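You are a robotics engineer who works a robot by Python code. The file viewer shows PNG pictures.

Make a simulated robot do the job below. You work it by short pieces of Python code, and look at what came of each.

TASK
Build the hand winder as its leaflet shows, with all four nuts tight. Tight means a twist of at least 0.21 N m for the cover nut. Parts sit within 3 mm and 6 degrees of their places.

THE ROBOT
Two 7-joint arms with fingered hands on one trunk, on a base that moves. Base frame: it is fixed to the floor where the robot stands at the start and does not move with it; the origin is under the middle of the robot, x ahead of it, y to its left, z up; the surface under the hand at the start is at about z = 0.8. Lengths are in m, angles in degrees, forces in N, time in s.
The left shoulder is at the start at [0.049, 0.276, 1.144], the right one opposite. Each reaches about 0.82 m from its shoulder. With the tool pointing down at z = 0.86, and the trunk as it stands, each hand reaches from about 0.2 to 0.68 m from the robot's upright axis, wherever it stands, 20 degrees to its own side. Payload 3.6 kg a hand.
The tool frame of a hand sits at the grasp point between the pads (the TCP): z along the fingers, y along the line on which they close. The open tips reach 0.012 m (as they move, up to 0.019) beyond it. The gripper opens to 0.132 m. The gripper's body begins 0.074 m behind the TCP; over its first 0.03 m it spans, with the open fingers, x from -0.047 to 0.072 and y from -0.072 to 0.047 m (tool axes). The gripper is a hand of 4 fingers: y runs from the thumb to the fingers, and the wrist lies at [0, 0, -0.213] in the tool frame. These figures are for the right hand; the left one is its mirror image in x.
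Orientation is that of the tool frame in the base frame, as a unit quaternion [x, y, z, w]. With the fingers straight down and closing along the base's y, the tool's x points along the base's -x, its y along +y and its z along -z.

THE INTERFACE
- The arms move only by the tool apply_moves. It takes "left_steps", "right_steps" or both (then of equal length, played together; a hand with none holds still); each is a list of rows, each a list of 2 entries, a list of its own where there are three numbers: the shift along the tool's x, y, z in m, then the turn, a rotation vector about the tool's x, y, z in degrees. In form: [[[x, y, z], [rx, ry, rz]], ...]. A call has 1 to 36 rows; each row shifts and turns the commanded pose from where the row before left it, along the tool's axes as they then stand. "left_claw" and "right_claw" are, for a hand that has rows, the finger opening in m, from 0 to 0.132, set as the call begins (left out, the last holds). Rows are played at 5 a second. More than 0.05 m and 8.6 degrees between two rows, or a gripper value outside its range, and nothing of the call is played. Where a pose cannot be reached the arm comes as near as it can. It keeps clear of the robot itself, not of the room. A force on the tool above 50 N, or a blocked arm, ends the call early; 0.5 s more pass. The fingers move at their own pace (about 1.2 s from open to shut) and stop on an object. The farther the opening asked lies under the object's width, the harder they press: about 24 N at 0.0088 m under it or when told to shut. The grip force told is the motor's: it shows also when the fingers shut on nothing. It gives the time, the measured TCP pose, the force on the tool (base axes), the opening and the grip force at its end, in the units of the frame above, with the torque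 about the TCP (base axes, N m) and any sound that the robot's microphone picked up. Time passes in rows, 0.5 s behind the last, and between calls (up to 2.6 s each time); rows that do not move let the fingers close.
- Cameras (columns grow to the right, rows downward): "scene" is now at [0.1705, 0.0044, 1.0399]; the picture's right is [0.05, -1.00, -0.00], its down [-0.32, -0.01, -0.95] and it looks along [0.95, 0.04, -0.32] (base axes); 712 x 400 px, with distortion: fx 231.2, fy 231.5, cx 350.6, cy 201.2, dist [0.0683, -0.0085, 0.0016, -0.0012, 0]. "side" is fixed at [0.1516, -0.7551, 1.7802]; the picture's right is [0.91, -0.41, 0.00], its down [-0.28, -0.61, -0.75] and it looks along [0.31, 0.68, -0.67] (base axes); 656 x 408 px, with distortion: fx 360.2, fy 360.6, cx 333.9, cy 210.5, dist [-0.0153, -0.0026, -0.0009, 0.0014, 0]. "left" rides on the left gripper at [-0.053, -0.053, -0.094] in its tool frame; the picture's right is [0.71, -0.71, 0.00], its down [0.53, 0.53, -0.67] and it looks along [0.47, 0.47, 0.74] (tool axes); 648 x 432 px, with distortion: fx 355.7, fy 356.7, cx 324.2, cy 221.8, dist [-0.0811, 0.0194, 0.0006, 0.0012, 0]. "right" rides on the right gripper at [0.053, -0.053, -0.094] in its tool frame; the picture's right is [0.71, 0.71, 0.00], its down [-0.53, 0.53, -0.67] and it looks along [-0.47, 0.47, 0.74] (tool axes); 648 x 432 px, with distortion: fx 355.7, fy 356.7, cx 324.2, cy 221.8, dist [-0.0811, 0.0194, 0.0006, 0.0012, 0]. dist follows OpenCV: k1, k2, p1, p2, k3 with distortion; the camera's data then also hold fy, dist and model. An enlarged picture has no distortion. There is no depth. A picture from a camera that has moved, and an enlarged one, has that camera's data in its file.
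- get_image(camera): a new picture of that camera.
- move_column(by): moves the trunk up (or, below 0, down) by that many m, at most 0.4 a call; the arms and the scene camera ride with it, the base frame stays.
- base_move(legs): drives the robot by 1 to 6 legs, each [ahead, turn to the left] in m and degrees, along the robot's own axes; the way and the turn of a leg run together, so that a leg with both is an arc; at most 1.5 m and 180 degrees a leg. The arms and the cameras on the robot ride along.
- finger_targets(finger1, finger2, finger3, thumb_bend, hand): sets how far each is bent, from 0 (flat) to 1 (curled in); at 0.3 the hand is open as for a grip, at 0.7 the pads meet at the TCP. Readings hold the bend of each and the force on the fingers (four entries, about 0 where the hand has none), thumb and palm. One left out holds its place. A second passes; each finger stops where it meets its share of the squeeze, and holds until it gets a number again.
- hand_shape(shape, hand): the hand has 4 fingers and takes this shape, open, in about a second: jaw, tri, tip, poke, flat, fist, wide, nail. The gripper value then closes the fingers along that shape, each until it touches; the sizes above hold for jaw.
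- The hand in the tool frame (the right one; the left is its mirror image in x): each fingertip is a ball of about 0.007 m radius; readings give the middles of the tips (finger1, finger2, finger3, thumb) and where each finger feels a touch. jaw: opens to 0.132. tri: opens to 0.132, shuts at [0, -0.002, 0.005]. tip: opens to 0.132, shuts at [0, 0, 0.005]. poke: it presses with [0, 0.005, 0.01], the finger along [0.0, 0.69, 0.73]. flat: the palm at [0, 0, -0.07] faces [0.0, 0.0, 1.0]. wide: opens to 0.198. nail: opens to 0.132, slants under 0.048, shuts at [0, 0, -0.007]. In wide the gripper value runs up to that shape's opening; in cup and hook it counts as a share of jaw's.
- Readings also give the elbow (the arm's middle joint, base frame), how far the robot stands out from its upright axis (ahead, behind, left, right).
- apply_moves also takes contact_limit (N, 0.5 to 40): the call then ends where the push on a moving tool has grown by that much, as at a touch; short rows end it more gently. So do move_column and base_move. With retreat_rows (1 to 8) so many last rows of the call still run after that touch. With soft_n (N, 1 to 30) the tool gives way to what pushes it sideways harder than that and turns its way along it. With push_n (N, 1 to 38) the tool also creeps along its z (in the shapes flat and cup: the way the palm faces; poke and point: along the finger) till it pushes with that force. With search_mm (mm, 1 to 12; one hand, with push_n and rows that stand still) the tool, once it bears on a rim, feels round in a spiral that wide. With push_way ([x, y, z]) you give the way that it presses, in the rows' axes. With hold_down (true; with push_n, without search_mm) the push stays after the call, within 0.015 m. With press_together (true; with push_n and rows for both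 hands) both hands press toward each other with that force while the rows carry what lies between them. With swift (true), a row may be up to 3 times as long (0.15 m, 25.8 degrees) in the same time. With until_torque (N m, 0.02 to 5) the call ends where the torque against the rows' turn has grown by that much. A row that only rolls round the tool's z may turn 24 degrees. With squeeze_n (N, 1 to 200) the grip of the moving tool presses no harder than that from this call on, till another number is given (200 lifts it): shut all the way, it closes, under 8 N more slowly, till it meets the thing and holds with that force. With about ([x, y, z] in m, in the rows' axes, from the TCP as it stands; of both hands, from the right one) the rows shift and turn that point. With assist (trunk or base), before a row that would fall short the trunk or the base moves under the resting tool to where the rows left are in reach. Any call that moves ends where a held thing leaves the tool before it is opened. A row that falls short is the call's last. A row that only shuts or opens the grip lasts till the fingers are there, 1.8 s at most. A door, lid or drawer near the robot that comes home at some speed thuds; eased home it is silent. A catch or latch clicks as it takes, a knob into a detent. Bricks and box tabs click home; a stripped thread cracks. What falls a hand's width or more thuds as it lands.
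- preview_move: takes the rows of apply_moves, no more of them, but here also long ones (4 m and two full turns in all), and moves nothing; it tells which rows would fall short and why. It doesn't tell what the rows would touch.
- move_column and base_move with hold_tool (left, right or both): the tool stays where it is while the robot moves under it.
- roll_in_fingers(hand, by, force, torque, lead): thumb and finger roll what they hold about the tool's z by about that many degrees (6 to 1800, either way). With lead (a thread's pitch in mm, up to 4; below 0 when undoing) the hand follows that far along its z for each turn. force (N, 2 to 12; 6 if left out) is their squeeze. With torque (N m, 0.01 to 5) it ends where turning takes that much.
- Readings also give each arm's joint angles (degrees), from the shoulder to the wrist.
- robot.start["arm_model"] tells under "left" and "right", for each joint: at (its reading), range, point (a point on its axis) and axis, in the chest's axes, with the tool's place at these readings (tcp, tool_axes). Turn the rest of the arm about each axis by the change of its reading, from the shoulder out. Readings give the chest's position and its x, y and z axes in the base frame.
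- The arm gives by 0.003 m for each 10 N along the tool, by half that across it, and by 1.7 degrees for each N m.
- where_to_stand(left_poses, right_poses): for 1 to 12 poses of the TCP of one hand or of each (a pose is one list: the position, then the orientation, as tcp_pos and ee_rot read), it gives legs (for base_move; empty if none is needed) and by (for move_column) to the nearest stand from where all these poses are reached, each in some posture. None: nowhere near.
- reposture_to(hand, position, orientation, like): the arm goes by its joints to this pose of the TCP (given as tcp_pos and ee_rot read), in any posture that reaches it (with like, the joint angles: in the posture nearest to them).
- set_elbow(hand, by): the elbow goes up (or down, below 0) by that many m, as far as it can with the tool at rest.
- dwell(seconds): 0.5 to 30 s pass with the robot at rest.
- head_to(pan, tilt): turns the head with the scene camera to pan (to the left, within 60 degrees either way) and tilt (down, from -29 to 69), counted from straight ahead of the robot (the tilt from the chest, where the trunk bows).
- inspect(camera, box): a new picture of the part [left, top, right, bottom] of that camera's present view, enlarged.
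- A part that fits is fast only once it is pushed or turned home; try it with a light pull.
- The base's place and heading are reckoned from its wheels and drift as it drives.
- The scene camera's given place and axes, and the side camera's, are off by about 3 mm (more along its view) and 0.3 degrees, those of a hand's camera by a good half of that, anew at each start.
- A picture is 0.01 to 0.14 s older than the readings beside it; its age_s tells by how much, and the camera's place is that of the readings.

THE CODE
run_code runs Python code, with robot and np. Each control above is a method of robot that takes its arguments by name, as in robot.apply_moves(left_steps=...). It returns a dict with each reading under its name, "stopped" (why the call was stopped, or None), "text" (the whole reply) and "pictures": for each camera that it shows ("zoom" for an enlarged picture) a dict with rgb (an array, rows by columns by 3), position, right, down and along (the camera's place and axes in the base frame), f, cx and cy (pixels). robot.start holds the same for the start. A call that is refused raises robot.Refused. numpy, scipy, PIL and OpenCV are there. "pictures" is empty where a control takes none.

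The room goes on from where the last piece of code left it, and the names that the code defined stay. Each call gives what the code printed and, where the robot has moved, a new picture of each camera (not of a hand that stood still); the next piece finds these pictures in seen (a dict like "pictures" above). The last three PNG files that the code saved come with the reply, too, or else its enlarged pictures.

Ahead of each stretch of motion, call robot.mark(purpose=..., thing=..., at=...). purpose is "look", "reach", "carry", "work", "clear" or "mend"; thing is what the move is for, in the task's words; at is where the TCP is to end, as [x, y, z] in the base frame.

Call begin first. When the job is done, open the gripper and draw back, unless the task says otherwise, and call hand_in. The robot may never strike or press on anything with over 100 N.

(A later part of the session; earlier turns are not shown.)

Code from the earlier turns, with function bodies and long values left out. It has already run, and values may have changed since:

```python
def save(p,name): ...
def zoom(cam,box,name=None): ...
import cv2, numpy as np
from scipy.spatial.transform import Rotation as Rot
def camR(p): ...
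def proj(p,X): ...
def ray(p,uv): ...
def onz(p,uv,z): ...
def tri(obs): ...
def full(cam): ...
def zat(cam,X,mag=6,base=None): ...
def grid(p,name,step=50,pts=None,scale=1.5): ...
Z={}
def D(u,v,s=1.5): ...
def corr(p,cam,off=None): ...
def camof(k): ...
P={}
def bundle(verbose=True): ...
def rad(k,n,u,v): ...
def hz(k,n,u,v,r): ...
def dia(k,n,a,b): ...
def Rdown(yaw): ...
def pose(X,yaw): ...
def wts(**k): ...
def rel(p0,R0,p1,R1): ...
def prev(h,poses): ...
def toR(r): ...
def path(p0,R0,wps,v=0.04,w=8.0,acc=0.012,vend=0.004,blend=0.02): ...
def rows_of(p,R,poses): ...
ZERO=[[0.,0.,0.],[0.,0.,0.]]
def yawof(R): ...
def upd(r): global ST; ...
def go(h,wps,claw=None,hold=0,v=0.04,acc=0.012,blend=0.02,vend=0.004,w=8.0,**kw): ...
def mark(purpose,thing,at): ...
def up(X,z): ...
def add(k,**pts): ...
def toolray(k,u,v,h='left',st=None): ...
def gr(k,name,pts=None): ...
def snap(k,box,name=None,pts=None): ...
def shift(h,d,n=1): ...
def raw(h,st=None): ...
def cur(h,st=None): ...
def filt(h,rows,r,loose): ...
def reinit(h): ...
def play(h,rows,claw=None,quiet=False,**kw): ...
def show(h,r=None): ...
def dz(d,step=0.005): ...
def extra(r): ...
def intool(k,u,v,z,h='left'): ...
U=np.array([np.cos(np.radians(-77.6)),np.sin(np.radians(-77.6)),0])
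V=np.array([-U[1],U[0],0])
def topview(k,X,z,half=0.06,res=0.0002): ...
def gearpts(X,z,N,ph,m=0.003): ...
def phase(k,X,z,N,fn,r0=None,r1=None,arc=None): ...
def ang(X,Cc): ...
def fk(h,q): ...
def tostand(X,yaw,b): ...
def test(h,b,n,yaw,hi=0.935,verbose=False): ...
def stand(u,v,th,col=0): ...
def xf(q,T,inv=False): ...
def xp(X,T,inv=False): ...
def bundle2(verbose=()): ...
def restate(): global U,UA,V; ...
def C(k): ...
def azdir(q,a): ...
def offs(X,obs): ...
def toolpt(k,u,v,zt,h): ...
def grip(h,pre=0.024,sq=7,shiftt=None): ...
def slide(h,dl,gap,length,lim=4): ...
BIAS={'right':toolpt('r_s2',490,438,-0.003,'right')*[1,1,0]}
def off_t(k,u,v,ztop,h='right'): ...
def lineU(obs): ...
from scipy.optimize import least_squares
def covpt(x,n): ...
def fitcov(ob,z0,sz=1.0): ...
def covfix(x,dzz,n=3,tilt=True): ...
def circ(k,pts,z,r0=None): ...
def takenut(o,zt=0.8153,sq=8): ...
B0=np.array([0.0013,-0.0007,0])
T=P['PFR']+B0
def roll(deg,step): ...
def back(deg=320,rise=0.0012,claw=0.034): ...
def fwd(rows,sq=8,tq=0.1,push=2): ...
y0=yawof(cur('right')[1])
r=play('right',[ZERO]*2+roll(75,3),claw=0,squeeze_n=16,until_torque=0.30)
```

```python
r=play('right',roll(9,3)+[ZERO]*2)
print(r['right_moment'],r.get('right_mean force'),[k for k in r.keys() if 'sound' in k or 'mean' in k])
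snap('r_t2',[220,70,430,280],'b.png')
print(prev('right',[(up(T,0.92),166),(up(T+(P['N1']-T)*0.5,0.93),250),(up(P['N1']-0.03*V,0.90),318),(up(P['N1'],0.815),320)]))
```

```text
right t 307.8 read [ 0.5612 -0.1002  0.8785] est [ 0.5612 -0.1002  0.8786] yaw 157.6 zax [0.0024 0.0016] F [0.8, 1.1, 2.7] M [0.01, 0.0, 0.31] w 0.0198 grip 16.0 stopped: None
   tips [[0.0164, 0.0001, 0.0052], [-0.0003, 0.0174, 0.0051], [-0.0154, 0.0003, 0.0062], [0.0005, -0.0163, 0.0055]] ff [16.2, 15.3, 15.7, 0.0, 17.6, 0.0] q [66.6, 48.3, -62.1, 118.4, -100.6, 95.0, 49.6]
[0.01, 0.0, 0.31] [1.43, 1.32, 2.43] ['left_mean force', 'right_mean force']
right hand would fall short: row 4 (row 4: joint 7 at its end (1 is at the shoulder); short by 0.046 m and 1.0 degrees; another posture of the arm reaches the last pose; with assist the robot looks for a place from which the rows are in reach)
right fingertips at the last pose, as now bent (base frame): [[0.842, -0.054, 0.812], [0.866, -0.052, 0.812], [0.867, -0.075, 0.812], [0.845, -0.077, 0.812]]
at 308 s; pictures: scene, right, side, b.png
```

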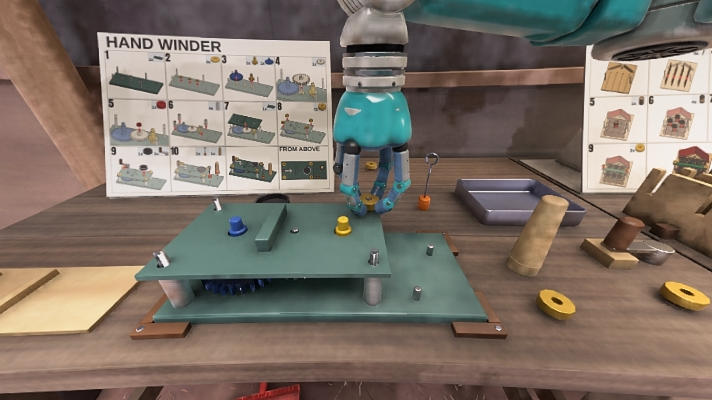

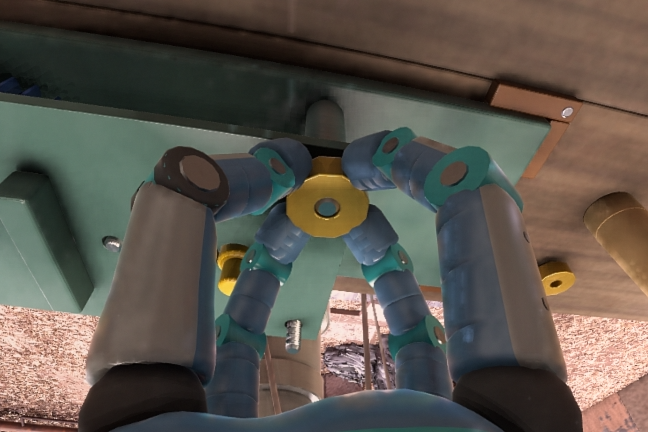

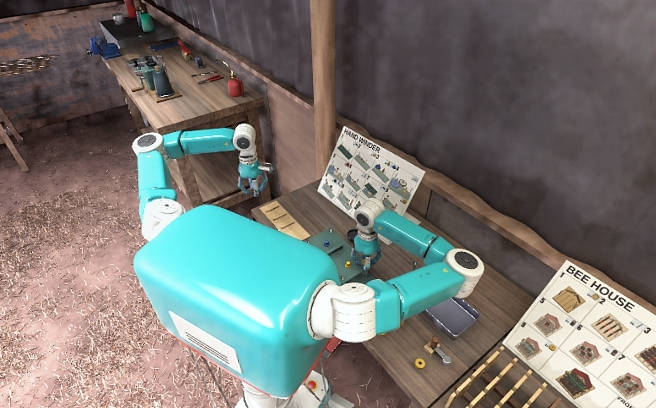

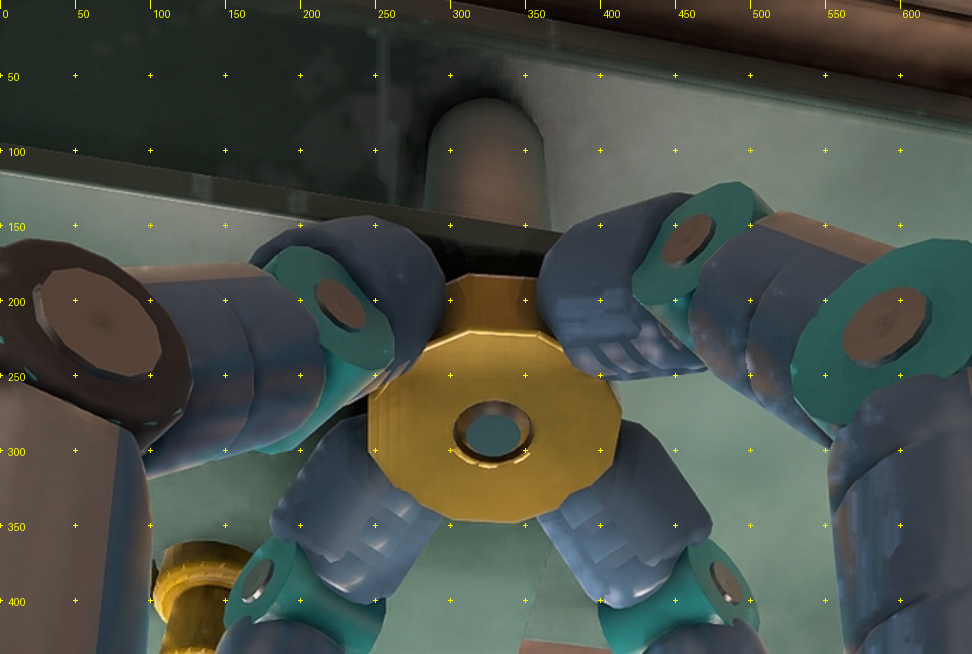

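```python
def lean(yaw,a):  # top of the tool toward the robot (-V)
    return Rot.from_rotvec(U*np.radians(a))*Rdown(yaw)
print('z axis',lean(305,2.5).apply([0,0,1]),V)
N1g=P['N1']+B0; TL=P['PNL']+B0
for y in (300,305,310,315):
    print(y,prev('right',[(up(T,0.92),160),(up(T+(N1g-T)*0.5,0.93),250),(up(N1g-0.05*V,0.88),lean(y,2.5)),(up(N1g,0.835),lean(y,2.5)),(up(N1g,0.815),lean(y,2.5))]).split('\n')[0][:200])
for nm in ('PNL','PFL','PNR'):
  X=P[nm]+B0
  for y0 in (390,380,370):
    print(nm,y0,prev('right',[(up(T,0.92),160),(up(X,0.92),270),(up(X,0.92),y0),(up(X,0.882),y0),(up(X,0.882),y0-110),(up(X,0.882),y0-220),(up(X,0.882),y0-325)]).split('\n')[0][:260])
```

```text
z axis [ 0.0426  0.0091 -0.999 ] [0.9778 0.2097 0.    ]
300 every row is in reach
305 every row is in reach
310 every row is in reach
315 right hand would fall short: row 5 (row 5: joint 7 at its end (1 is at the shoulder); short by 0.005 m and 0.0 degrees; another posture of the arm reaches the last pose; with assist the robot looks fo
PNL 390 every row is in reach
PNL 380 every row is in reach
PNL 370 every row is in reach
PFL 390 right hand would fall short: row 3, 4, 5 (row 3: joint 7 at its end (1 is at the shoulder); short by 0.0 m and 16.0 degrees; another posture of the arm reaches the last pose; with assist the robot looks for a place from which the rows are in reach)
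PFL 380 right hand would fall short: row 3, 4 (row 3: joint 7 at its end (1 is at the shoulder); short by 0.0 m and 5.0 degrees; another posture of the arm reaches the last pose; with assist the robot looks for a place from which the rows are in reach)
PFL 370 every row is in reach
PNR 390 every row is in reach
PNR 380 every row is in reach
PNR 370 every row is in reach
at 308 s; pictures: scene, side
```

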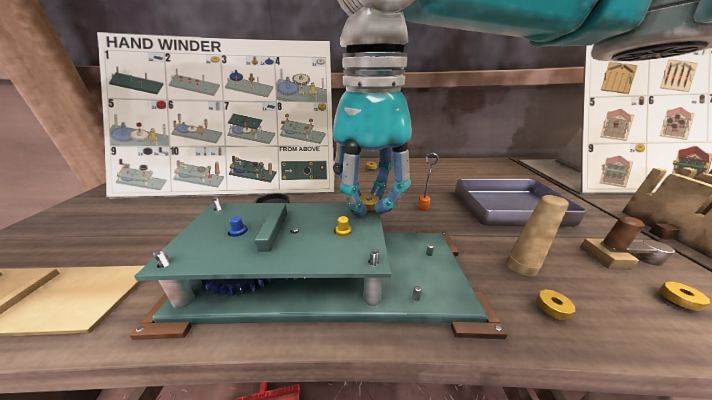

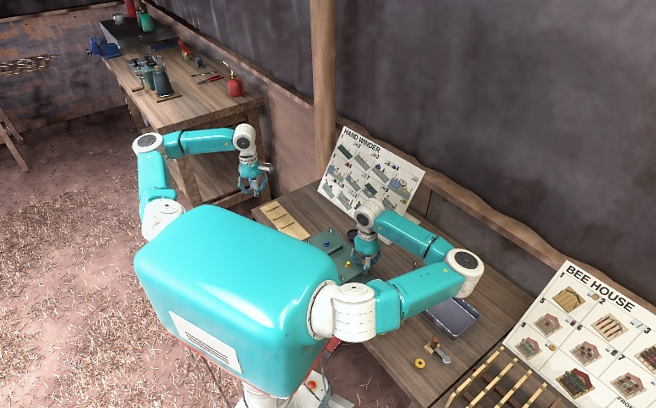

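```python
p0,R0=cur('right'); y0=yawof(R0)%360
def uvz(u,v,z): return up(u*U+v*V,z)
mark('clear','nut',up(p0,0.90))
r=play('right',[ZERO],claw=0.044,quiet=True)
mark('reach','nut',up(N1g,0.8153))
r=go('right',[(up(p0,0.903),y0),(uvz(0.228,0.60,0.92),245),(uvz(0.243,0.72,0.885),lean(300,1.5)),(up(N1g-0.03*V,0.846),lean(309,2.5)),(up(N1g-0.0009*V,0.836),lean(309,2.5))],blend=0.02,hold=1,w=8.3)
snap('r_n1a',[220,70,430,280],'a.png',pts=[P['N1']])
Z['sd_n1a']=zat('side',up(P['N1'],0.95),4); gr('sd_n1a','b.png')
Z['sc_n1a']=zat('scene',up(P['N1'],0.93),2.5); gr('sc_n1a','c.png')
```

```text
right t 314.6 read [ 0.8555 -0.0653  0.8373] est [ 0.8552 -0.0647  0.8367] yaw -51.6 zax [0.0446 0.0095] F [-0.5, -0.2, 0.3] M [0.0, -0.02, 0.03] w 0.0443 grip 0.0 stopped: None
   tips [[0.0297, 0.0001, 0.0051], [0.0003, 0.0278, 0.0047], [-0.0286, 0.0, 0.0049], [0.0001, -0.029, 0.0047]] ff [0.1, 0.0, 0.0, 0.0, 0.1, 0.0] q [76.7, 33.4, -67.4, 35.1, -98.4, 81.1, -166.0]
at 315 s; pictures: scene, right, side, a.png, b.png, c.png
```

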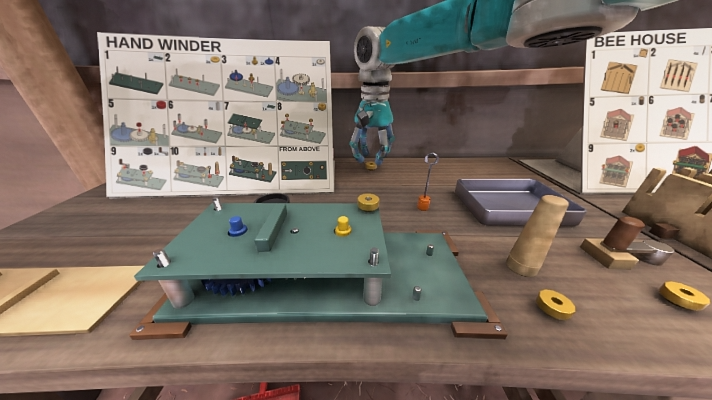

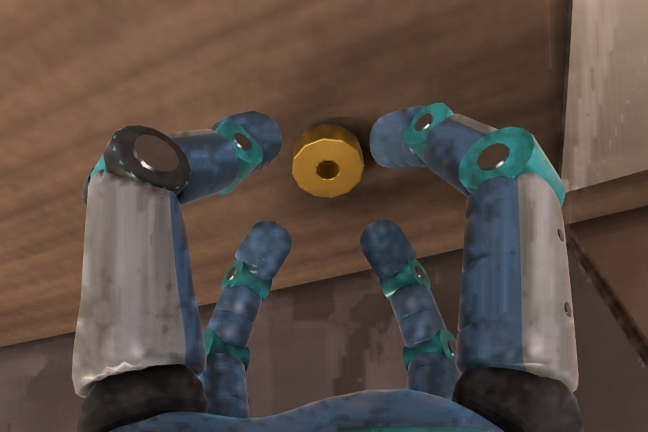

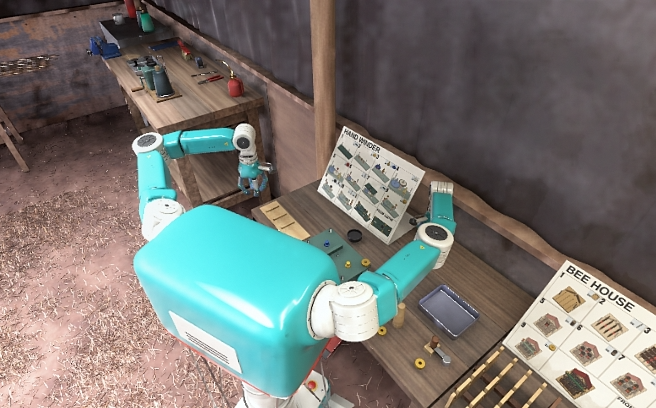

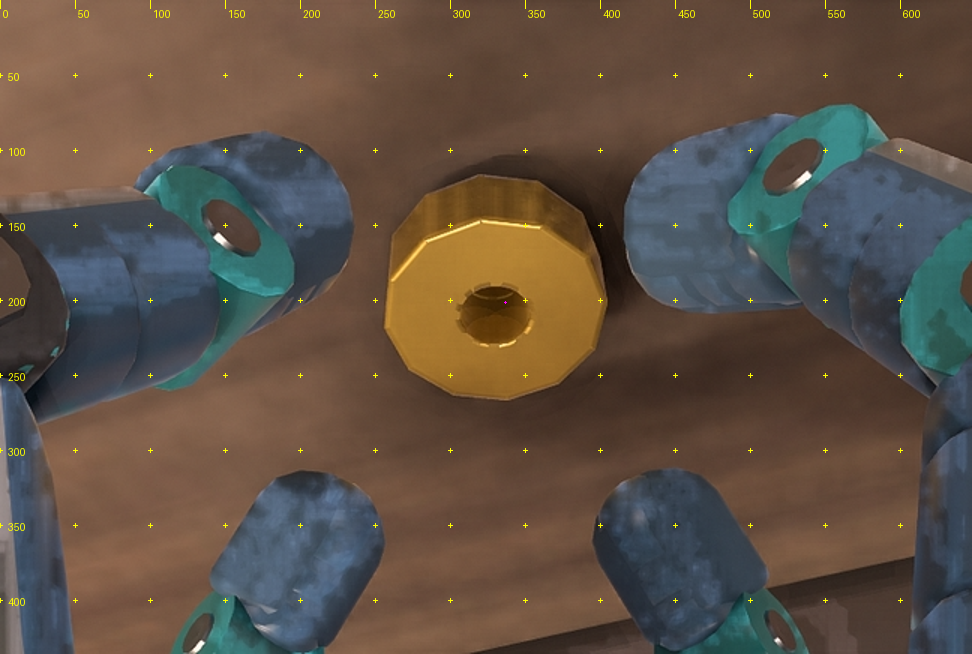

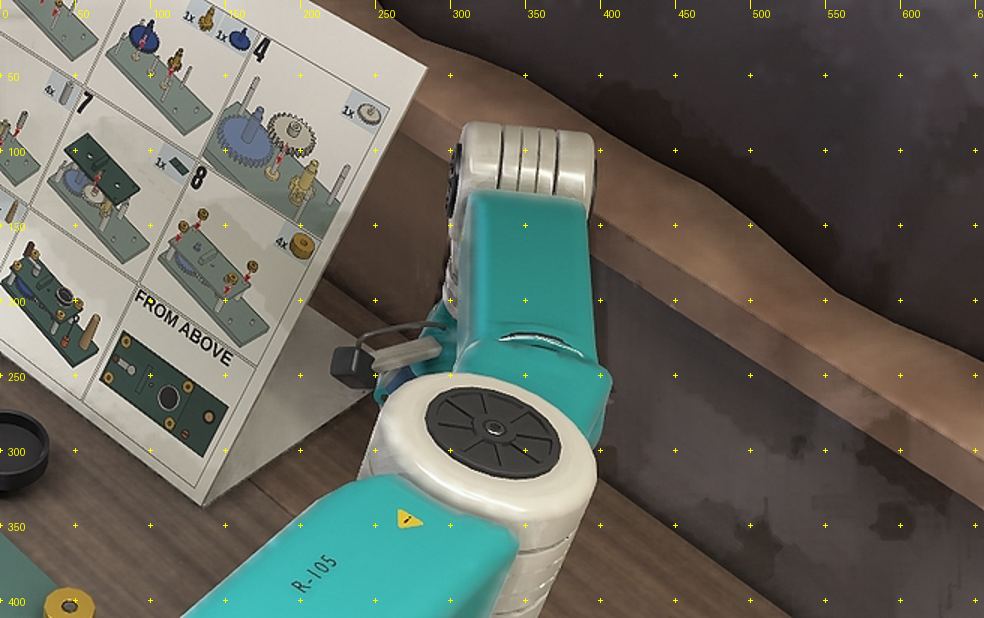

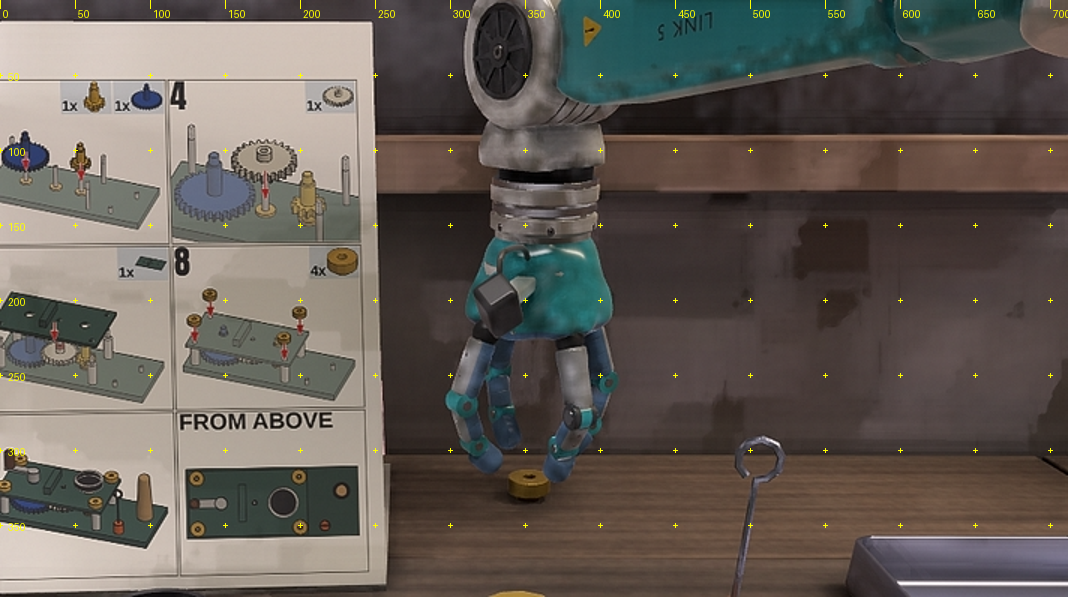

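```python
o=off_t('r_n1a',495,316,0.816); print(o*1e3)
p,R=cur('right'); X=p+R.apply([o[0],o[1],0.0208]); print(X, X-N1g)
q=up(X,0.8158); R2=lean(305,2.3)
go('right',[(up(q-0.0006*V,0.829),R),(q,R2)],claw=0.034,v=0.008,blend=0.006,contact_limit=5)
r=play('right',[ZERO]*4,claw=0,squeeze_n=8); print(r['right_touch'])
snap('r_n1b',[220,70,430,280],'a.png')
```

```text
[ 0.2177  0.8311 20.7264]
[ 0.8566 -0.0638  0.816 ] [ 0.0008  0.0001 -0.0002]
right t 315.9 read [ 0.8565 -0.0636  0.8157] est [ 0.8566 -0.0638  0.8158] yaw -55.5 zax [0.0413 0.0054] F [0.1, 0.2, 0.2] M [0.03, 0.02, 0.0] w 0.0336 grip 0.2 stopped: None
   tips [[0.0249, -0.0002, 0.0061], [-0.0003, 0.0236, 0.0047], [-0.0236, 0.0003, 0.0051], [-0.0008, -0.0229, 0.0047]] ff [0.0, 0.0, 0.0, 0.1, 0.1, 0.0] q [76.1, 29.7, -67.7, 28.3, -98.5, 79.0, -165.5]
right t 317.4 read [ 0.8568 -0.064   0.816 ] est [ 0.8566 -0.0638  0.8158] yaw -55.5 zax [0.0413 0.0054] F [-0.1, 0.4, 0.2] M [0.02, 0.01, 0.02] w 0.0216 grip 5.7 stopped: None
   tips [[0.0179, -0.0004, 0.0045], [-0.0004, 0.0183, 0.0047], [-0.0182, -0.0004, 0.0048], [-0.001, -0.0169, 0.0045]] ff [4.7, 6.1, 4.1, 0.1, 5.9, 0.1] q [76.1, 29.8, -67.7, 28.3, -98.5, 79.0, -165.6]
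[[0.013, -0.0008, 0.0053], [0.0009, 0.0132, 0.0047], [-0.0132, 0.0008, 0.0051], [-0.001, -0.013, 0.0058]]
at 317 s; pictures: scene, right, side, a.png
```

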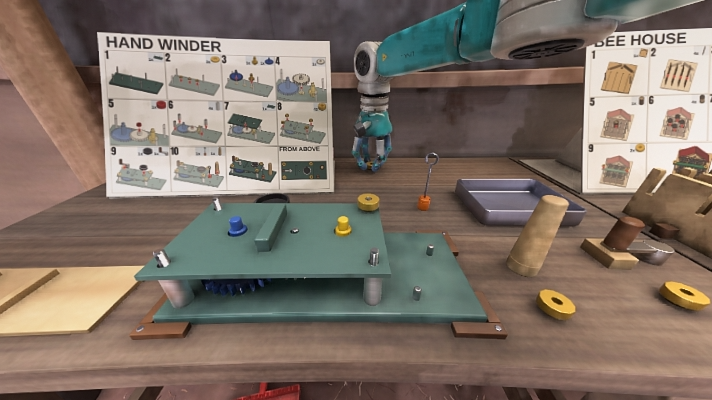

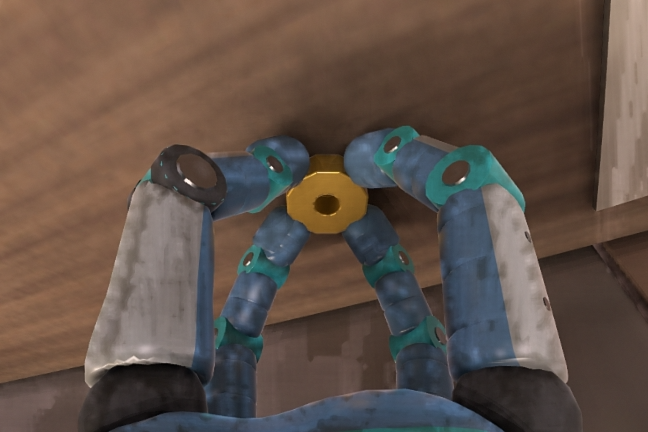

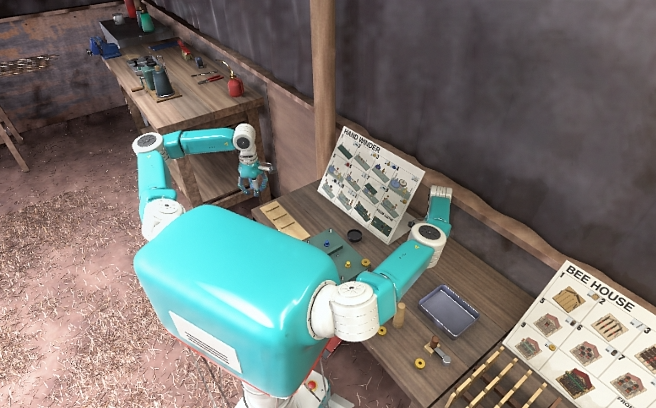

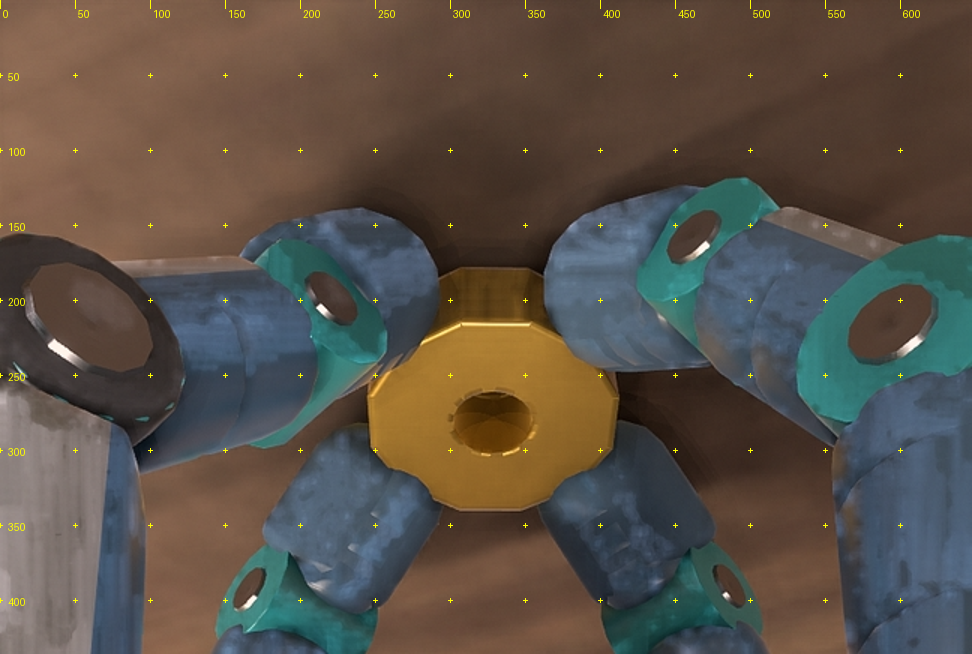

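```python
Z['sc_n1b']=zat('scene',up(P['N1'],0.82),10); gr('sc_n1b','b.png',pts=[up(P['N1'],z) for z in (0.801,0.816)])
Z['sd_n1b']=zat('side',up(P['N1'],0.82),8); gr('sd_n1b','c.png',pts=[up(P['N1'],z) for z in (0.801,0.816)])
for k,pts in (('r_n2b',[(359,435),(363,420),(378,385),(424,347),(491,332),(560,348),(606,392),(616,442),(598,492),(550,522),(485,531),(422,520),(376,486)]),('r_n1b',[(369,397),(399,350),(461,322),(532,322),(590,352),(617,399),(613,447),(582,485),(522,510),(462,510),(372,445)])):
    out=[]
    for zt in (-0.003,-0.001,0.001,0.003):
        X=np.array([toolpt(k,u,v,zt,'right')[:2]-BIAS['right'][:2] for u,v in pts]); s=least_squares(lambda x:np.linalg.norm(X-x[:2],axis=1)-x[2],[0,0,0.014]).x; out.append((zt,np.round(s*1e3,2).tolist()))
    print(k,out)
```

```text
r_n2b [(-0.003, [-0.38, 0.28, 13.79]), (-0.001, [-1.57, 1.49, 14.1]), (0.001, [-2.76, 2.69, 14.41]), (0.003, [-3.94, 3.9, 14.72])]
r_n1b [(-0.003, [1.68, -1.23, 13.17]), (-0.001, [0.53, -0.06, 13.46]), (0.001, [-0.61, 1.11, 13.76]), (0.003, [-1.75, 2.28, 14.06])]
at 317 s; pictures: b.png, c.png
```

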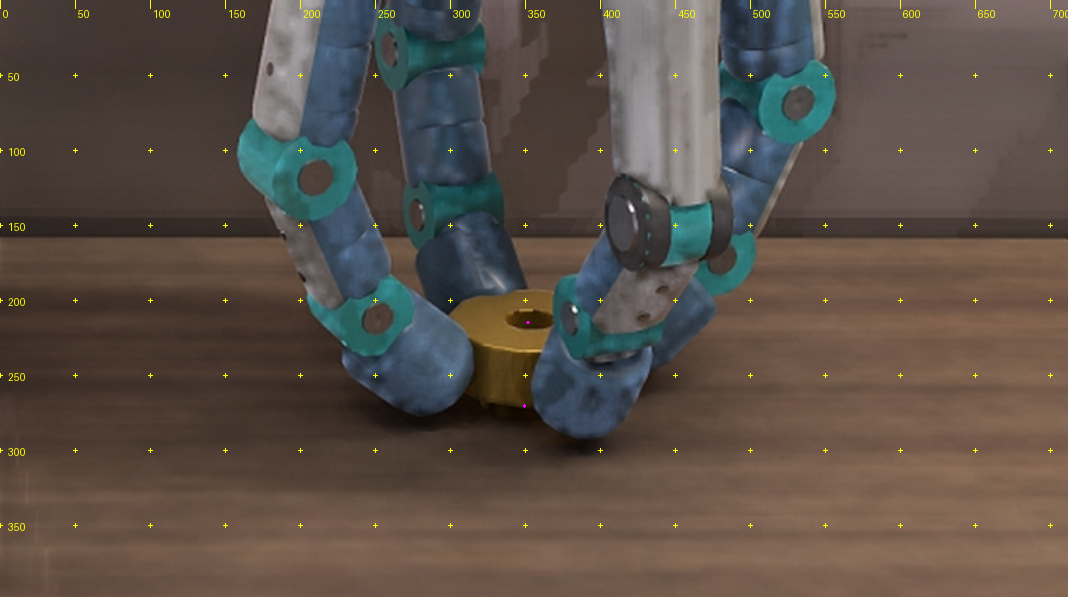

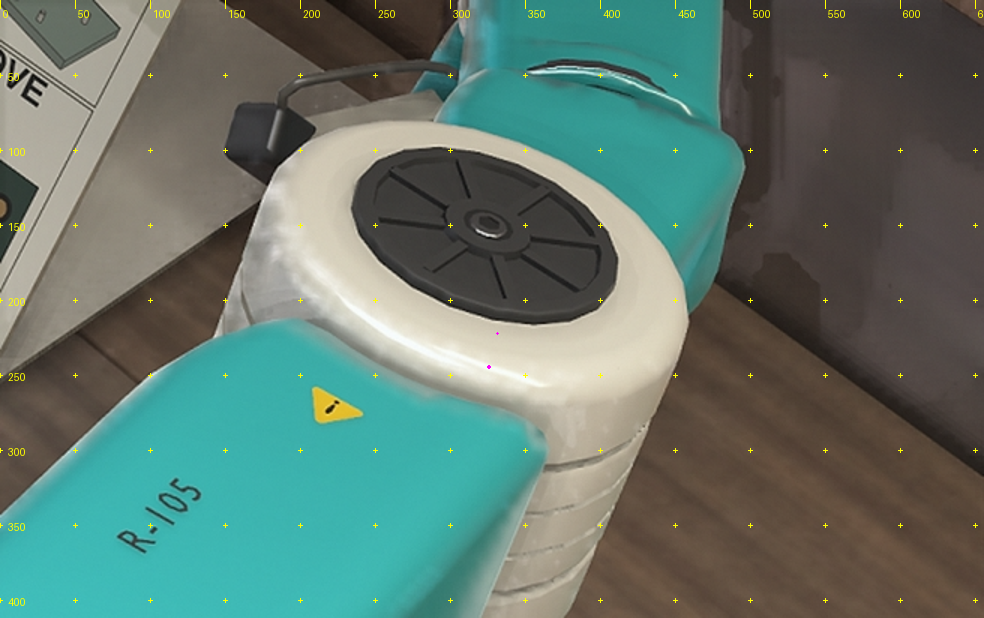

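```python
p0,R0=cur('right'); y0=yawof(R0)%360
Rz=lambda a: Rot.from_rotvec([0,0,np.radians(a)])
Rt=Rz(340-y0)*R0
offn=Rt.apply([-0.0003,0.0008,0.0155])   # nut's bottom centre from the TCP
TL=P['PNL']+np.array([0.0011,-0.0009,0])
hov=up(TL-offn,0.9035)
mark('carry','nut',up(hov,0.886))
r=go('right',[(up(p0-0.003*V,0.826),R0),(up(p0-0.04*V,0.848),R0),(uvz(0.24,0.69,0.90),Rz(5)*R0),(uvz(0.19,0.58,0.925),Rz(15)*R0),(up(hov,0.92),Rt),(hov,Rt)],blend=0.025,v=0.04,hold=1)
snap('r_n1c',[220,70,430,280],'a.png',pts=[up(P['PNL'],z) for z in (0.8665,0.8808)])
snap('r_n1d',[290,135,362,183],'b.png',pts=[up(P['PNL'],z) for z in (0.8665,0.8808)])
Z['sc_n1c']=zat('scene',up(P['PNL'],0.885),6); gr('sc_n1c','c.png',pts=[up(P['PNL'],z) for z in (0.8665,0.8808,0.887,0.902)])
```

```text
right t 321.2 read [0.4276 0.0669 0.9057] est [0.4272 0.0669 0.9051] yaw -20.1 zax [0.0279 0.0316] F [0.3, -0.1, 0.2] M [0.03, 0.01, 0.01] w 0.0221 grip 8.0 stopped: None
   tips [[0.0179, -0.0004, 0.0045], [-0.0004, 0.0183, 0.0047], [-0.0165, -0.0002, 0.0045], [-0.001, -0.0169, 0.0045]] ff [6.6, 7.6, 6.3, 0.1, 7.7, 0.1] q [86.5, 14.2, -70.9, 92.9, -98.7, 92.2, -119.3]
at 321 s; pictures: scene, right, side, a.png, b.png, c.png
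```

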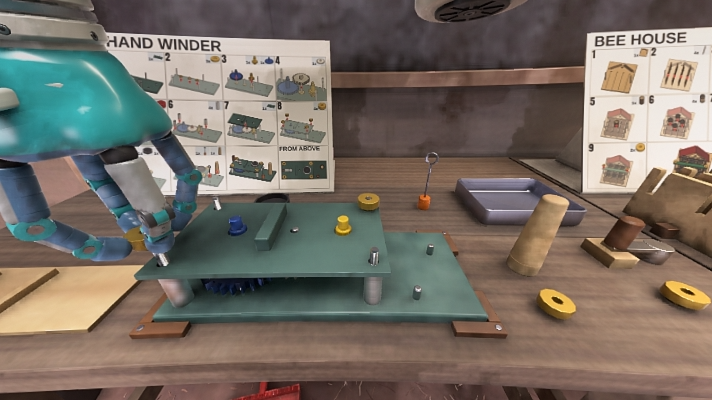

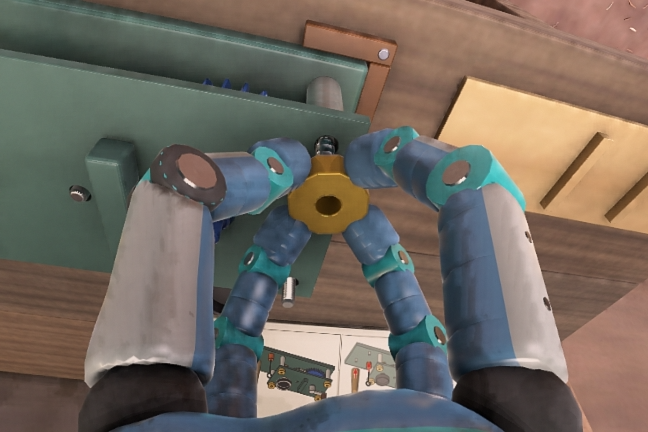

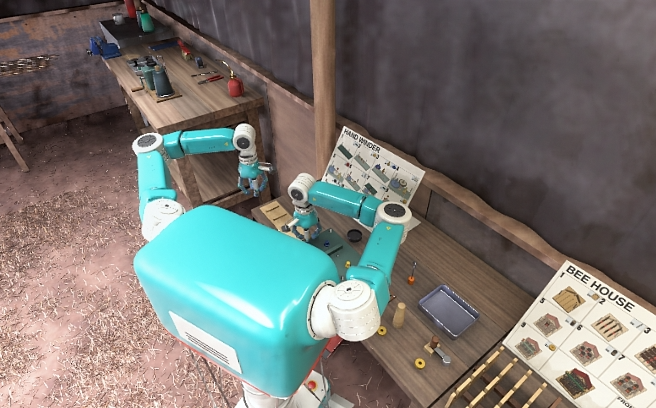

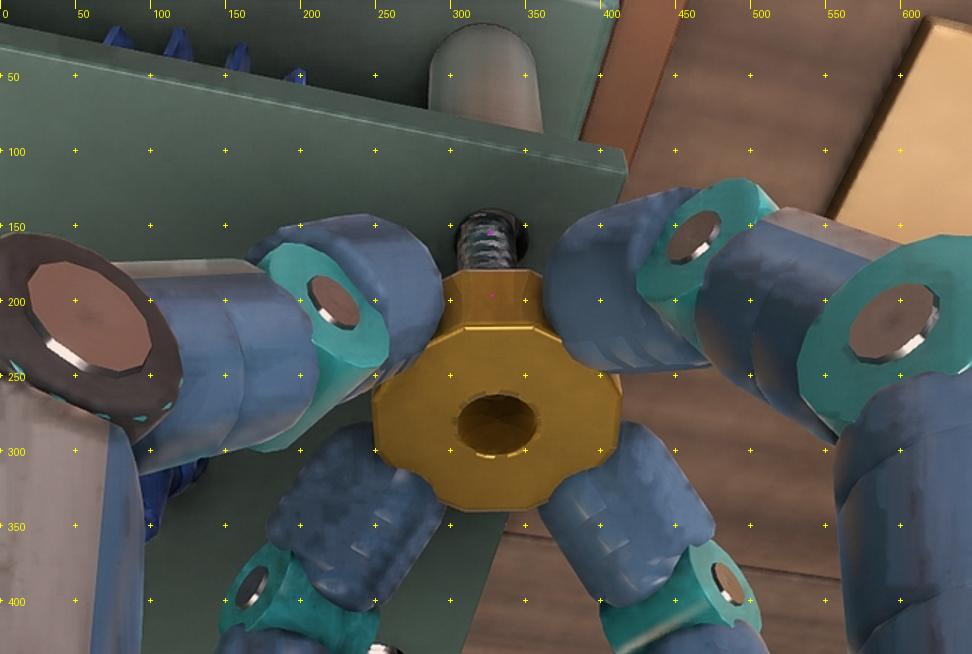

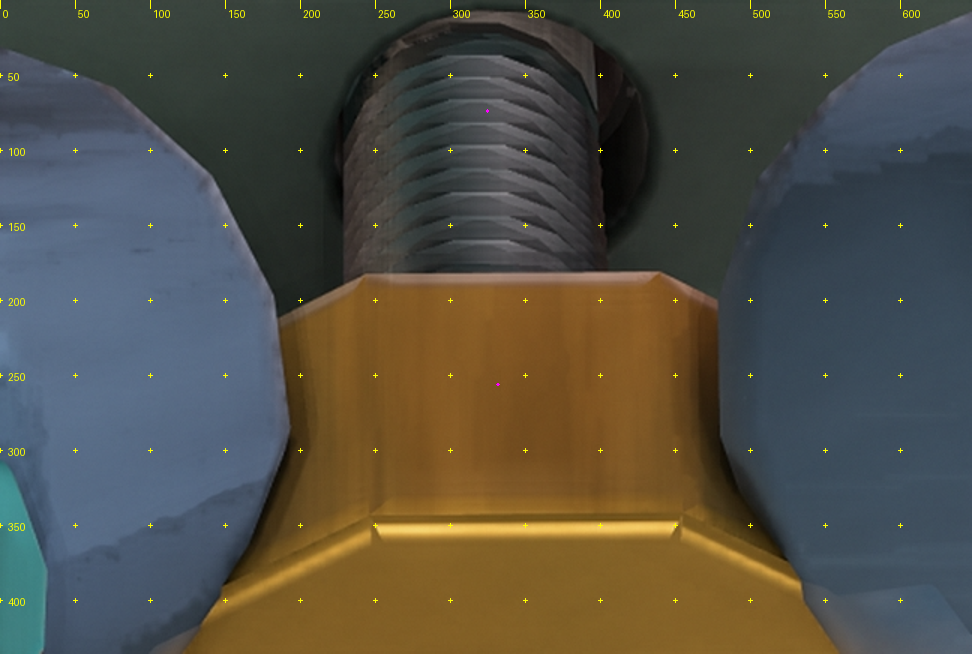

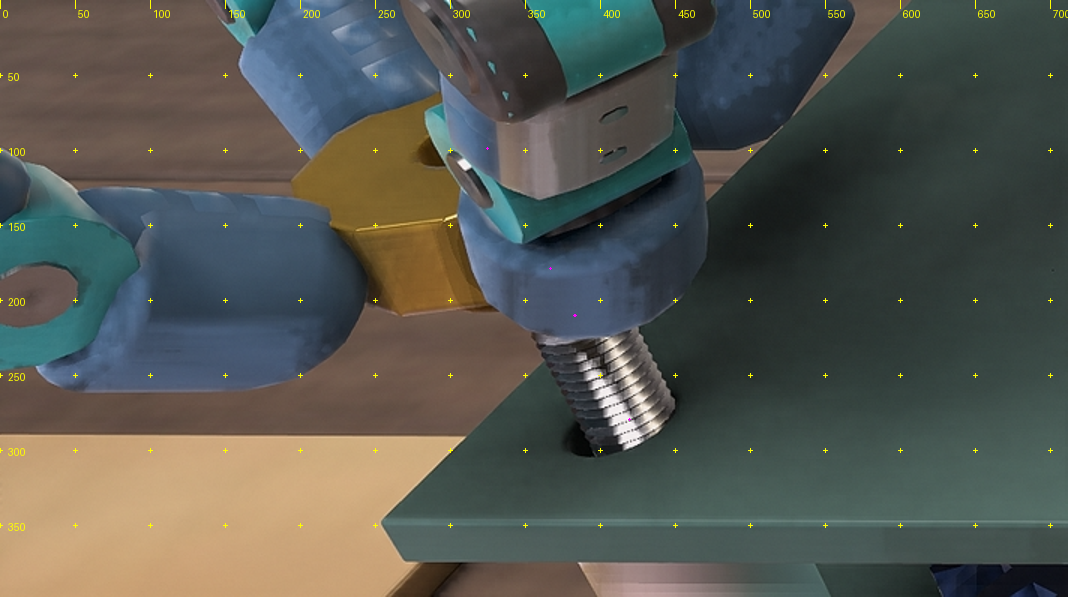

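```python
snap('r_n1e',[272,150,380,240],'a.png')
print('post',rad('sc_n1c','PNL',560,385),rad('sc_n1c','PNL',660,372),'nut left',rad('sc_n1c','PNL',293,187),'hole left',rad('sc_n1c','PNL',416,156))
s=offs(P['PNL'],[('r_n1d',[(365,275),(660,272)],[(343,230),(603,225)]),('sc_n1c',[(487,148)],[(560,385),(660,372)])])
```

```text
post (np.float64(3.62), np.float64(0.8738)) (np.float64(4.07), np.float64(0.8704)) nut left (np.float64(13.64), np.float64(0.9054)) hole left (np.float64(4.94), np.float64(0.9038))
    r_n1d n [-0.4629  0.8864] mm -1.10
    sc_n1c n [-0.8556  0.5177] mm -0.23
    shift mm [-0.7096 -1.6082]
at 321 s; pictures: a.png
```

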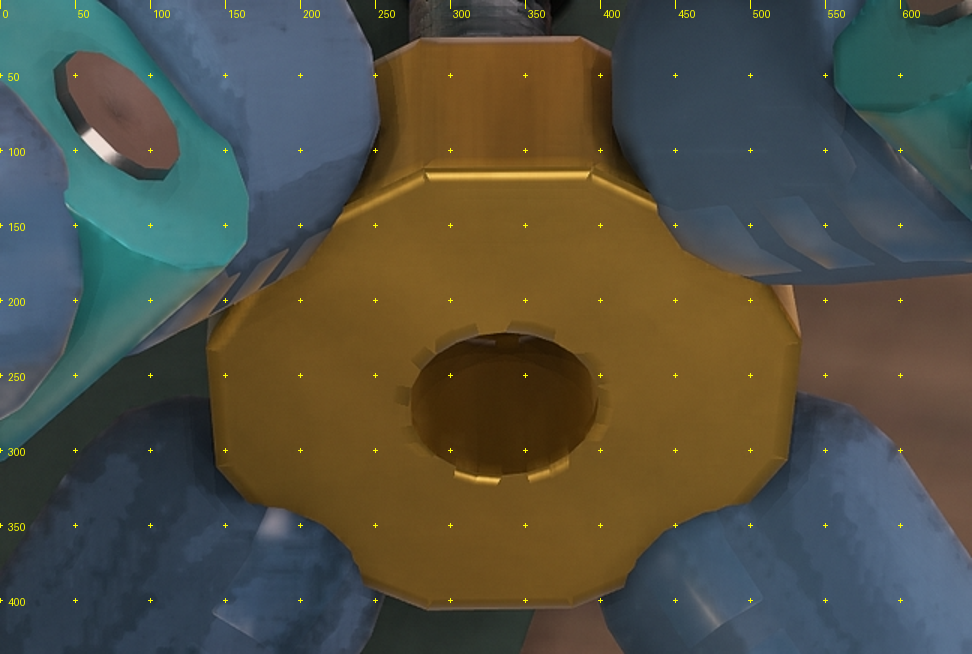

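```python
def nutpose(k,pts,R12=0.014,h=0.0092):
    "pts: (angle from the camera side, positive to picture right; level 0 top / 1 bottom; px). Returns world centre of top and axis."
    q=C(k); p,R=cur('right')
    e1=-np.array(q['along'])*[1,1,0]; e1/=np.linalg.norm(e1); e2=np.cross([0,0,1],e1)
    if e2@np.array(q['right'])<0: e2=-e2
    def pt(x,a,l):
        Rr=Rot.from_rotvec(x[3:6]); return x[:3]+Rr.apply(R12*(np.cos(np.radians(a))*e1+np.sin(np.radians(a))*e2)-np.array([0,0,h*l]))
    f=lambda x: np.concatenate([proj(q,pt(x,a,l))-D(*uv) for a,l,uv in pts])
    s=least_squares(f,np.r_[p,0,0,0],x_scale=[1e-3]*3+[1e-2]*3); ax=Rot.from_rotvec(s.x[3:]).apply([0,0,1])
    print('res',np.round(s.fun,1),'\ncentre',s.x[:3],'in tool',R.inv().apply(s.x[:3]-p)*1e3,'axis',ax,'tilt',np.degrees(np.arccos(ax[2])),'axis in tool',R.inv().apply(-ax))
    return s.x[:3],ax
c,ax=nutpose('r_n1e',[(-15,0,(424,168)),(15,0,(592,167)),(-75,0,(207,347)),(-105,0,(215,466)),(75,0,(801,338)),(105,0,(787,460)),(-165,0,(428,609)),(165,0,(574,607)),(-15,1,(420,38)),(15,1,(582,37))])
c0,ax0=nutpose('r_n1b',[(-15,0,(461,321)),(15,0,(532,321)),(-75,0,(368,397)),(-105,0,(372,446)),(75,0,(618,398)),(105,0,(613,447)),(-165,0,(462,510)),(165,0,(522,510)),(-15,1,(460,267)),(15,1,(529,267))])
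print(raw('right'))
```

```text
res [-1.1 -1.2  0.9 -1.8 -2.   0.1 -0.3 -0.7  2.1  1.2  1.7 -1.8 -0.5 -0.9 -0.7 -1.   0.1  3.2 -0.3  2.8] 
centre [0.4268 0.0692 0.9041] in tool [1.2172 1.9822 0.9967] axis [-0.0011  0.0078  1.    ] tilt 0.4531060029997887 axis in tool [ 0.0128 -0.0446  0.9989]
res [ 2.4  3.3 -4.   3.5  4.2 -5.  -2.  -3.9 -2.5 -4.9  3.  -3.6 -3.8  4.2  2.9  4.5  1.3  0.8 -1.3  0.9] 
centre [ 0.701  -0.0409  0.9968] in tool [-295.6534   -4.2976  -87.0741] axis [-0.9725  0.1607  0.1687] tilt 80.28814960493266 axis in tool [-0.9658  0.1748  0.1914]
(array([0.4276, 0.0669, 0.9057]), Rotation.from_matrix(array([[-0.9393,  0.3421,  0.0279],
                            [ 0.3429,  0.9389,  0.0316],
                            [-0.0154,  0.0393, -0.9991]])))
at 321 s; pictures: none, as the robot has not moved
```

```python
r=play('right',shift('right',[0.0003,-0.0011,-0.004],1)+shift('right',[0,0,-0.018],8),contact_limit=3.5)
print(r['right_touch'])
snap('r_n1f',[272,150,380,240],'a.png')
Z['sc_n1f']=zat('scene',up(P['PNL'],0.885),6); gr('sc_n1f','c.png',pts=[up(P['PNL'],z) for z in (0.8665,0.8808,0.887,0.902)])
```

```text
>> stopped in row 4 (right hand): the force on the tool changed by as much as was asked; the commanded pose now lies on the row's line, as far along as the tool got
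right t 322.6 read [0.4271 0.0661 0.8956] est [0.4273 0.066  0.8956] yaw -20.1 zax [0.0263 0.0339] F [-0.7, 0.4, 0.8] M [-0.02, -0.03, -0.02] w 0.0222 grip 8.3 stopped: stopped in row 4 (right hand): the force on the tool changed by as much as was asked; the commanded pose now lies on the row's line, as far along as the tool got
   tips [[0.0179, -0.0004, 0.0045], [-0.0004, 0.0183, 0.0047], [-0.0165, -0.0002, 0.0045], [-0.001, -0.0169, 0.0045]] ff [7.2, 8.5, 6.4, 0.0, 7.1, 0.0] q [85.7, 14.4, -71.6, 93.3, -99.4, 91.5, -119.1]
[[0.0139, -0.0005, 0.0049], [0.0009, 0.0144, 0.0051], [-0.0134, 0.0012, 0.0038], [-0.0006, -0.0129, 0.0043]]
at 323 s; pictures: scene, right, side, a.png, c.png
```

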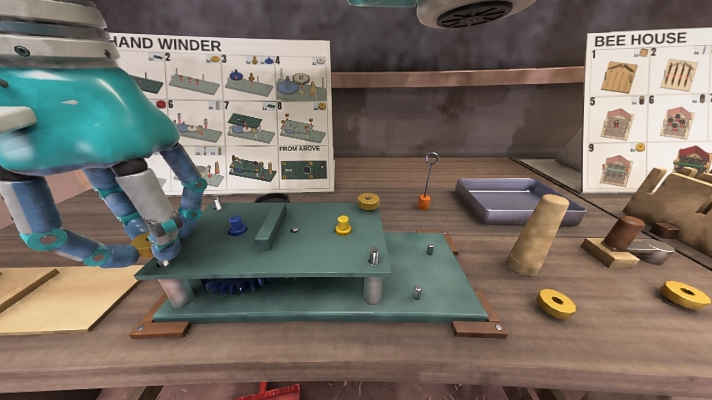

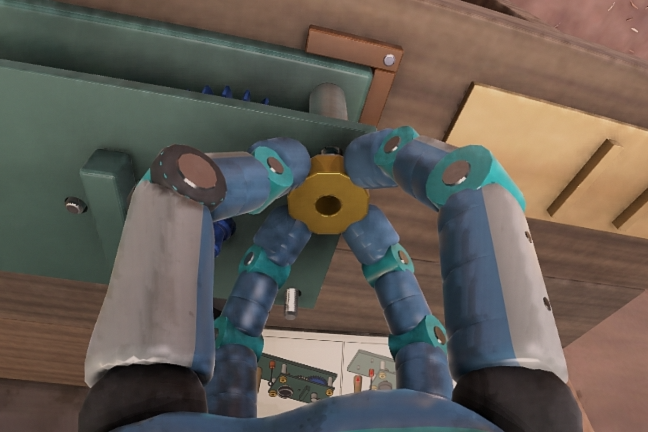

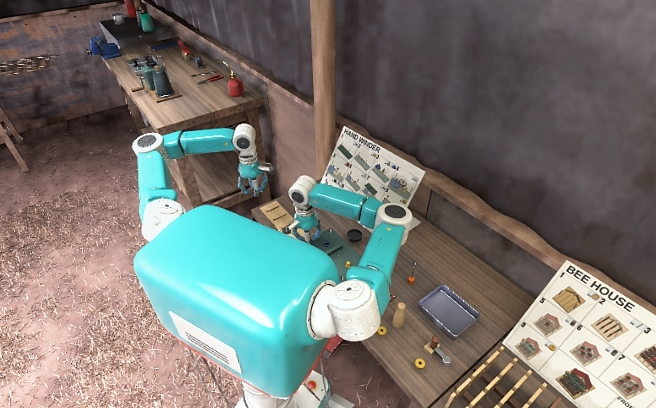

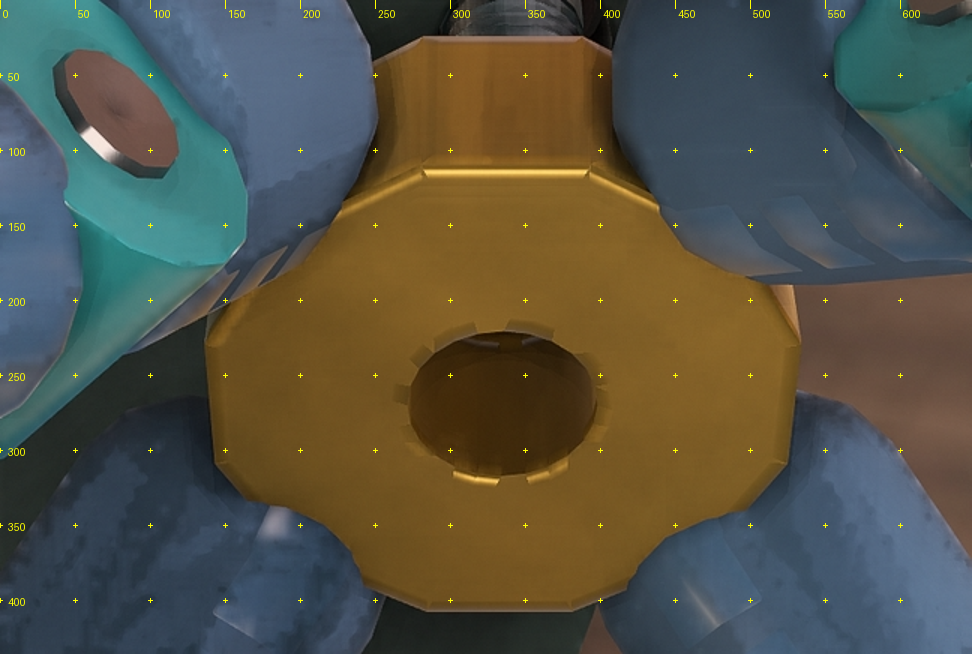

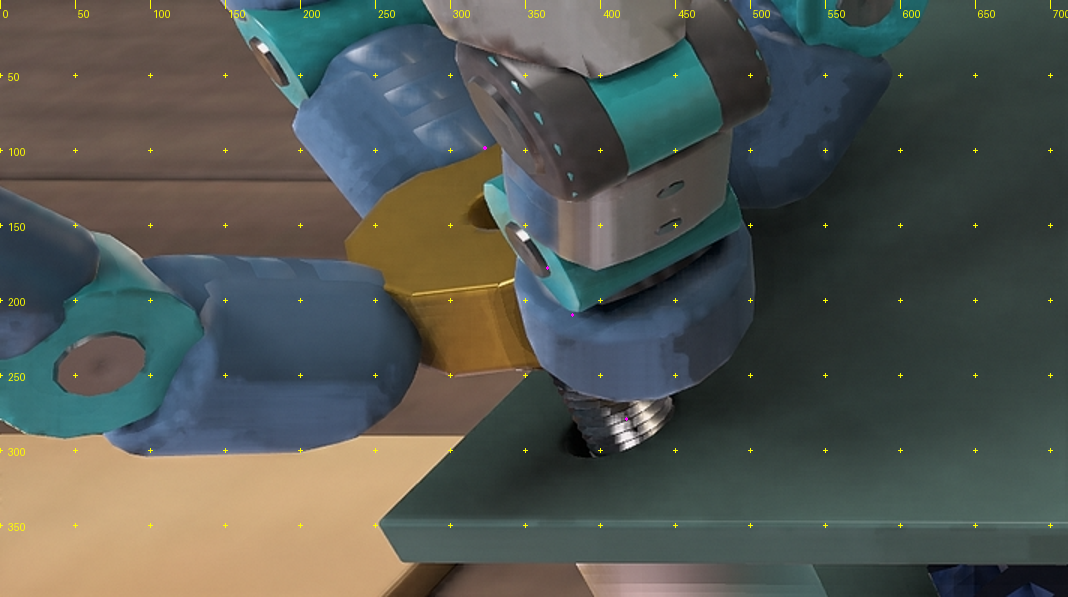

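```python
snap('r_n1g',[290,135,362,183],'b.png',pts=[up(P['PNL'],z) for z in (0.8665,0.8808)])
print('post',rad('sc_n1f','PNL',570,412),rad('sc_n1f','PNL',674,402),'nut left',rad('sc_n1f','PNL',345,245),'hole left',rad('sc_n1f','PNL',467,215))
c,ax=nutpose('r_n1f',[(-15,0,(423,166)),(15,0,(591,165)),(-75,0,(205,344)),(-105,0,(214,463)),(75,0,(801,341)),(105,0,(787,463)),(-165,0,(427,611)),(165,0,(574,610)),(-15,1,(422,37)),(15,1,(583,36))])
```

```text
post (np.float64(3.77), np.float64(0.8701)) (np.float64(4.17), np.float64(0.866)) nut left (np.float64(12.41), np.float64(0.8977)) hole left (np.float64(3.55), np.float64(0.8958))
res [-1.4 -1.7  0.8 -1.4 -1.7  0.  -0.6 -0.1  2.2  0.7  1.9 -1.6 -0.4 -1.3 -0.9 -1.  -0.1  2.9  0.3  3.4] 
centre [0.4263 0.0675 0.8959] in tool [ 1.456   1.0174 -0.2702] axis [-0.0001 -0.0093  1.    ] tilt 0.5307759692192325 axis in tool [ 0.0186 -0.0299  0.9994]
at 323 s; pictures: b.png
```

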